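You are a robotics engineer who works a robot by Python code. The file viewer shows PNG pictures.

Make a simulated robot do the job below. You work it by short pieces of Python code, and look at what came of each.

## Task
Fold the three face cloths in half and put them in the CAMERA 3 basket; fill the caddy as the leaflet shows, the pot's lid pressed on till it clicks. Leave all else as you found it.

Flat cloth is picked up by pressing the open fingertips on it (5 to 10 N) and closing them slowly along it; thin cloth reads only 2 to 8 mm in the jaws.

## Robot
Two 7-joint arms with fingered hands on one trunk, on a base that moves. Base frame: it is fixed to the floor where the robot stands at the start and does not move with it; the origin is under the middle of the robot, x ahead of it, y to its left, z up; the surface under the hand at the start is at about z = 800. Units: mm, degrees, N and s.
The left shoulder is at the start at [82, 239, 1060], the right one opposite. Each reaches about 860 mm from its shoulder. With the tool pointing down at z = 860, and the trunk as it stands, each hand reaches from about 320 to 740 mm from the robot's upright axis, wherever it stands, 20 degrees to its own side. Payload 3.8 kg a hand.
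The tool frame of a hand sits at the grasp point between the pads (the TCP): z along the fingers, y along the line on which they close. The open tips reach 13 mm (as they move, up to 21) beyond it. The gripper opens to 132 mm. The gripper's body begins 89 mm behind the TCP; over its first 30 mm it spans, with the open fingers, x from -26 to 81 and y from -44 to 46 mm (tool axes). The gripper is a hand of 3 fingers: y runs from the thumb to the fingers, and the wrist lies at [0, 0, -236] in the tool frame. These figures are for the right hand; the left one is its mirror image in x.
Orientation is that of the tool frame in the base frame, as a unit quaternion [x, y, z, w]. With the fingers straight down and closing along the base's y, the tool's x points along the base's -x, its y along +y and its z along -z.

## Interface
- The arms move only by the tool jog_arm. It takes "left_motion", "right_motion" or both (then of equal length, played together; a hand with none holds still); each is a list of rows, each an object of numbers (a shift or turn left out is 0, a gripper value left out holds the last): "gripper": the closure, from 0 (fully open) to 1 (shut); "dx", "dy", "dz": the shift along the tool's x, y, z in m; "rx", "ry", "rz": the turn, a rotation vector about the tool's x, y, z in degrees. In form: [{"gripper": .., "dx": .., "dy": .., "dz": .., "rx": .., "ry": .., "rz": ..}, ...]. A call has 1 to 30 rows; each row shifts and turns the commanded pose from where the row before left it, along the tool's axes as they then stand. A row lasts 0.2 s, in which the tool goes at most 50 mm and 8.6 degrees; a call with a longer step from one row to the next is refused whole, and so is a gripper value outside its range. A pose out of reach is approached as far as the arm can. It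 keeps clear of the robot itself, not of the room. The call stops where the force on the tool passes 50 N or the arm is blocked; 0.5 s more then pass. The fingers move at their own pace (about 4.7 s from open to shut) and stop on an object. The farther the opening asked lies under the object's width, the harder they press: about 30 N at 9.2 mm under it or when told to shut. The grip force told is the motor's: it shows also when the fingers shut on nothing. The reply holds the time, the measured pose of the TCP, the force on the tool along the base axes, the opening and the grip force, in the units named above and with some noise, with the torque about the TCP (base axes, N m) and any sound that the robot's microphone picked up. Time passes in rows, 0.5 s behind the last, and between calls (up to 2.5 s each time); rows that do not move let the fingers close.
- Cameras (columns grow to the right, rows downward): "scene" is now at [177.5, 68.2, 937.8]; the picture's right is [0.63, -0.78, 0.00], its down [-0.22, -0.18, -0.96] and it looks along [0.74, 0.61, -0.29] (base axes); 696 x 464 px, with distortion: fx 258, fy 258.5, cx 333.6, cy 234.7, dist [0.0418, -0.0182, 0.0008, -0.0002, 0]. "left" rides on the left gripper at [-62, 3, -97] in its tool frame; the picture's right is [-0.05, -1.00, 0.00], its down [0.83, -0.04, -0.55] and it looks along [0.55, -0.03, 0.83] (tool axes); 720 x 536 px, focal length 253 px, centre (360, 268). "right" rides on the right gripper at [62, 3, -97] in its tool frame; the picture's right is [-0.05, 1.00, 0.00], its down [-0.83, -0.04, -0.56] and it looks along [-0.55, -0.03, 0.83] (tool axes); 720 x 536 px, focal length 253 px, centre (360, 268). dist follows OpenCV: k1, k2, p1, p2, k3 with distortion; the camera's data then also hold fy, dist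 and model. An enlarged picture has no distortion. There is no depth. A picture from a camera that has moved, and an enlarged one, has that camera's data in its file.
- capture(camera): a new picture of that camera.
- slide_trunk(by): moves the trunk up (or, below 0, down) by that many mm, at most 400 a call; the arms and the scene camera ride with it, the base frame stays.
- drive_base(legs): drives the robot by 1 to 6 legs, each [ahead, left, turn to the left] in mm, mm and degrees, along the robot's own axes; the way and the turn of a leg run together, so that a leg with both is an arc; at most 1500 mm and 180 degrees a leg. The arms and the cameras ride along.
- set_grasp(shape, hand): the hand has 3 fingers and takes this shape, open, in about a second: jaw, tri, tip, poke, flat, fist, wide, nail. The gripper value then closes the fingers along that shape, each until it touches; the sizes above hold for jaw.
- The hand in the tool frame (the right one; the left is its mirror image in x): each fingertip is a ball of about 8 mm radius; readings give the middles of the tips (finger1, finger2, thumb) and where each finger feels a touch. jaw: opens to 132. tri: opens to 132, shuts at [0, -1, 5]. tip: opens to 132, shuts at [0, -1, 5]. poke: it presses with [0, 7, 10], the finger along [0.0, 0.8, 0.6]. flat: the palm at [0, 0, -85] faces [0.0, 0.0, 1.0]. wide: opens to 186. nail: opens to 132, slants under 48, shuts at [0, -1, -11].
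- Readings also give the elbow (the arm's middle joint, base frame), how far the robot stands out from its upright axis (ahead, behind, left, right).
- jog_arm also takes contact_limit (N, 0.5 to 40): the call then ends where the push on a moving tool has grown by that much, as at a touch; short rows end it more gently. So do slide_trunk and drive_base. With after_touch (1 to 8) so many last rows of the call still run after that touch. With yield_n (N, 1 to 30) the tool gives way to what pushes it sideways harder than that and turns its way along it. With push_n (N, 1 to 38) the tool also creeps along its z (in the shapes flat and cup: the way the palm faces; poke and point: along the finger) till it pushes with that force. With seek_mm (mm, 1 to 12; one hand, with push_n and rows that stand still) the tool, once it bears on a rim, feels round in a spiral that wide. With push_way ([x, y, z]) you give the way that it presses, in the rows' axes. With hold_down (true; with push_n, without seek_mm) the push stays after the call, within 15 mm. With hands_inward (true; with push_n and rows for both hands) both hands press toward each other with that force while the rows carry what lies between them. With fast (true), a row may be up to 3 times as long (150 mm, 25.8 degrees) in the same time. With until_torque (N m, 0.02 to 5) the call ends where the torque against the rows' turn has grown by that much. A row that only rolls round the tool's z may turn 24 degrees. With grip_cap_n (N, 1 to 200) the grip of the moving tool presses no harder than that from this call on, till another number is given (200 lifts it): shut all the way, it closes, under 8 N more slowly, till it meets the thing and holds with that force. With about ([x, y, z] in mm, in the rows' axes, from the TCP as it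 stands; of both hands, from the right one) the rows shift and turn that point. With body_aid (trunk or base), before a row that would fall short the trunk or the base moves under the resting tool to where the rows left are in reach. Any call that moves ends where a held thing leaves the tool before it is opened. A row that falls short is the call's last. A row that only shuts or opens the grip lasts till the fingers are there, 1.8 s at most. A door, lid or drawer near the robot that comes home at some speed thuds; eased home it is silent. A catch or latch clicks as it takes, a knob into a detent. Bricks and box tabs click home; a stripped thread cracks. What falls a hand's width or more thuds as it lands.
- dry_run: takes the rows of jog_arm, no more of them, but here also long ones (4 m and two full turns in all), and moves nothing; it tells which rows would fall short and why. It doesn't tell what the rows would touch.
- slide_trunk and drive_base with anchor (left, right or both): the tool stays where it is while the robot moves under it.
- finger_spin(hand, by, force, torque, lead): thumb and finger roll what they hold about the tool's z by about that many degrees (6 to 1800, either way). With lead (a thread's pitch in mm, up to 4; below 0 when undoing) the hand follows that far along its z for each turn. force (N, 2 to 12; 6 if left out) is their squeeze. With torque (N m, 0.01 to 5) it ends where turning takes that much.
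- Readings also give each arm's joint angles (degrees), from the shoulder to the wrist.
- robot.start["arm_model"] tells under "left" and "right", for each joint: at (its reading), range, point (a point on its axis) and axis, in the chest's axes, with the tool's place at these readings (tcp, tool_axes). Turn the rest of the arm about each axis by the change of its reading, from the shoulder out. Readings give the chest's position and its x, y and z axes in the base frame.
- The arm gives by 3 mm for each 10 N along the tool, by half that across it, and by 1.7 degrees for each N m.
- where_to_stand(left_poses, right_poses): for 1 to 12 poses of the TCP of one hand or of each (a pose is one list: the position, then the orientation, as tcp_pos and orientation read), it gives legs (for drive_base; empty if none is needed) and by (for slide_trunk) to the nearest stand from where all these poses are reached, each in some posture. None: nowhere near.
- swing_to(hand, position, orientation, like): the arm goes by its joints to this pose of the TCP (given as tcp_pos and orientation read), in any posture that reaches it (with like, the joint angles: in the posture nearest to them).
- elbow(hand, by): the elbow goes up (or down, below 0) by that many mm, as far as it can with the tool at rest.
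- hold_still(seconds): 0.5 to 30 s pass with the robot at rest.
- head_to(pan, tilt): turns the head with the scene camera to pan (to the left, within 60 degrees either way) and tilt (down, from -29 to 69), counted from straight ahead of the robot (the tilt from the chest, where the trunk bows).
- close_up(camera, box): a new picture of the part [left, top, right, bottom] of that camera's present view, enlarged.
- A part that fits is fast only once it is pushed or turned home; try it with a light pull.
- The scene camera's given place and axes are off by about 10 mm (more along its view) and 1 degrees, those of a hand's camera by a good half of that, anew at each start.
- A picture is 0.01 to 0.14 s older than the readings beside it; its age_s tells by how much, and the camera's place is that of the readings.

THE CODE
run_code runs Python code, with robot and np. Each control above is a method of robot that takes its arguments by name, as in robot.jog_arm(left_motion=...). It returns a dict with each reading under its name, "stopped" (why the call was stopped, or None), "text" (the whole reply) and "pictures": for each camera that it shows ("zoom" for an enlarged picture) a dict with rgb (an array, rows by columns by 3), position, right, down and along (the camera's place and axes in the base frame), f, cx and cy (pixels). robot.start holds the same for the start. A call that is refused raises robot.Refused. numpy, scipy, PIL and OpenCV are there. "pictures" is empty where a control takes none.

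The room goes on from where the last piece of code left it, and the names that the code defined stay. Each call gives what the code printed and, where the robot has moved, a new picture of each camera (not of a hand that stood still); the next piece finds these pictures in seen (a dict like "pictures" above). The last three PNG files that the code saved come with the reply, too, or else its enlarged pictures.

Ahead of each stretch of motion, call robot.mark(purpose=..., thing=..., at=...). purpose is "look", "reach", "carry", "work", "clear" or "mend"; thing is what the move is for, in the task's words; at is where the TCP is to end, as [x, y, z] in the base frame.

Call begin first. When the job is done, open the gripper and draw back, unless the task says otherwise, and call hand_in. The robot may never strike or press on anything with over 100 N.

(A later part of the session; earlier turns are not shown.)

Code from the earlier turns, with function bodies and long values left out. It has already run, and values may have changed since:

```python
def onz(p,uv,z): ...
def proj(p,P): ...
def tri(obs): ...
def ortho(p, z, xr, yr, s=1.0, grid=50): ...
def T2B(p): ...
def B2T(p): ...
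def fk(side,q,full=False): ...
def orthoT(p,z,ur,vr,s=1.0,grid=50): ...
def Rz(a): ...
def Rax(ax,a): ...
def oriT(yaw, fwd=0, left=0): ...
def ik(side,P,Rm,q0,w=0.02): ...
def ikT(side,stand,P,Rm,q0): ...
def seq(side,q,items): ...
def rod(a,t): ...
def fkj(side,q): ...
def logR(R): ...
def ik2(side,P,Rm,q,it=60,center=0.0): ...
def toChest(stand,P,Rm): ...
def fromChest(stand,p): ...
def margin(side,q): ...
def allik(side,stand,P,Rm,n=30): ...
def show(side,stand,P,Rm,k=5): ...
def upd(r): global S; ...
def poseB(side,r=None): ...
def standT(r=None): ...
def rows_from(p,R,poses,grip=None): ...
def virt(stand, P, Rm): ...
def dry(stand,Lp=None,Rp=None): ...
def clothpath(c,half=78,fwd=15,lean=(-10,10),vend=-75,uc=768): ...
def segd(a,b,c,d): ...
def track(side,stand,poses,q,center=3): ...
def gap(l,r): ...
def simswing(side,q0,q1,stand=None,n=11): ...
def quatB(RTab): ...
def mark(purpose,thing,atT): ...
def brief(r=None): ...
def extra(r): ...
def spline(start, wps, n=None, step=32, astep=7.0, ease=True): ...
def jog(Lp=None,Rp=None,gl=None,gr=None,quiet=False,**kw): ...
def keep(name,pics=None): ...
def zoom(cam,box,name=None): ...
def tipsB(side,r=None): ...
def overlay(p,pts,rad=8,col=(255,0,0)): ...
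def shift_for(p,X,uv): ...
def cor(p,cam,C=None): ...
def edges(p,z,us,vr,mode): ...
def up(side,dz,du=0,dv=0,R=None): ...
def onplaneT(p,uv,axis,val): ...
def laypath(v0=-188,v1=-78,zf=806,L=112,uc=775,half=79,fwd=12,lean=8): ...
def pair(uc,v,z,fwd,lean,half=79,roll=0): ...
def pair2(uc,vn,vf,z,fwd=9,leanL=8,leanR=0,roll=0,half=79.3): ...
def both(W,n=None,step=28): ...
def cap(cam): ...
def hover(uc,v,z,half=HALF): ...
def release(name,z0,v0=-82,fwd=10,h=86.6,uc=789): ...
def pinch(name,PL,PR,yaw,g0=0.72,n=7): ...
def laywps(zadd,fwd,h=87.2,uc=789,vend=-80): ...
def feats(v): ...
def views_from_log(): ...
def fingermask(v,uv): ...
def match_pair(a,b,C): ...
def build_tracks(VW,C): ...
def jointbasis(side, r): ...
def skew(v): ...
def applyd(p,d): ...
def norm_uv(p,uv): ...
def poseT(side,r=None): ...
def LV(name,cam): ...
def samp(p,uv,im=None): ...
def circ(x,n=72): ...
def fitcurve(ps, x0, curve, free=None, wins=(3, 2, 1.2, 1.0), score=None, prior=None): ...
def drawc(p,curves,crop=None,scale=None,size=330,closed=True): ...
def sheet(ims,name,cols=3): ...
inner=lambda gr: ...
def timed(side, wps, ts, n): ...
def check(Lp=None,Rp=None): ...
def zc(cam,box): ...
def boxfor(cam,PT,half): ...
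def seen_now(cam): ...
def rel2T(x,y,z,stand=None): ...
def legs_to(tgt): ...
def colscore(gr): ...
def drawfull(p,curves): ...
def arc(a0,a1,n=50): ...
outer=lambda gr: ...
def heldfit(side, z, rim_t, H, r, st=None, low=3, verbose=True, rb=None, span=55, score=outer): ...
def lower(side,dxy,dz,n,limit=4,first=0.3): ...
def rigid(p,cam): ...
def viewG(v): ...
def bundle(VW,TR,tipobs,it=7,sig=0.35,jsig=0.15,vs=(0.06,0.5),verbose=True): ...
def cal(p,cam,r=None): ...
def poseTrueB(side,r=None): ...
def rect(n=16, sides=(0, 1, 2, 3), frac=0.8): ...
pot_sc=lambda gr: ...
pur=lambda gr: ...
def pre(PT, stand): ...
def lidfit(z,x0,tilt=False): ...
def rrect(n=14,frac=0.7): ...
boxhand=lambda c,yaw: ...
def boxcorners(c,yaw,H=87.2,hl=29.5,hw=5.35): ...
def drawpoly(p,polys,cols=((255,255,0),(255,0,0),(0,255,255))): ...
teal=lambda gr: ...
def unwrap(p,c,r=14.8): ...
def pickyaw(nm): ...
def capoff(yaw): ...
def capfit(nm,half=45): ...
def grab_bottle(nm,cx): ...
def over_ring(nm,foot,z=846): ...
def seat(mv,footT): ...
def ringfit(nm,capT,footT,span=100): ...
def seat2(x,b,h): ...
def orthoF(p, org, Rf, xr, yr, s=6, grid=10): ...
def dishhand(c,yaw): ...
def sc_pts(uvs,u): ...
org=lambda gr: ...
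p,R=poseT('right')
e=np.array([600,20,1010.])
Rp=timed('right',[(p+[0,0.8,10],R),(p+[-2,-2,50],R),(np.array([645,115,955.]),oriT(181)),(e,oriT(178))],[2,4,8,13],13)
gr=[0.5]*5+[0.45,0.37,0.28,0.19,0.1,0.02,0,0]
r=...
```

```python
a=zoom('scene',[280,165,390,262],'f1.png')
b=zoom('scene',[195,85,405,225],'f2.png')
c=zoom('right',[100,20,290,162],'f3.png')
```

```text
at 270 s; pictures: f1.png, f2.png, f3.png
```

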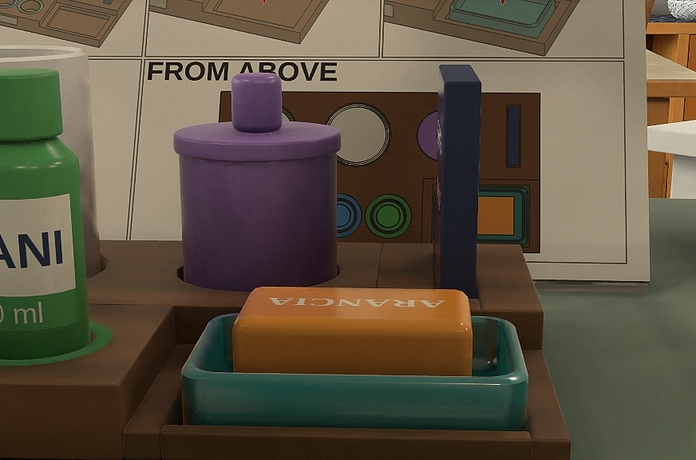

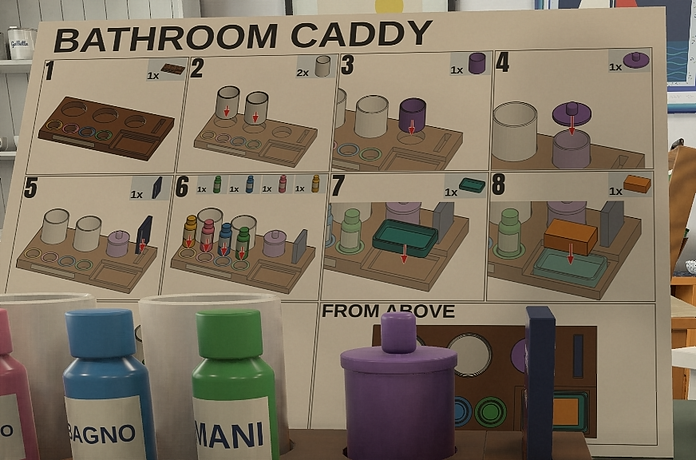

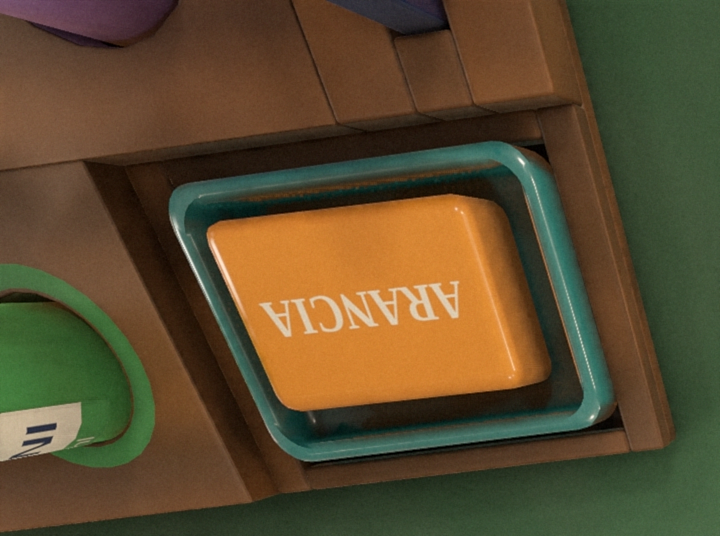

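Request:
hand_in()

```text
Handed in.
```

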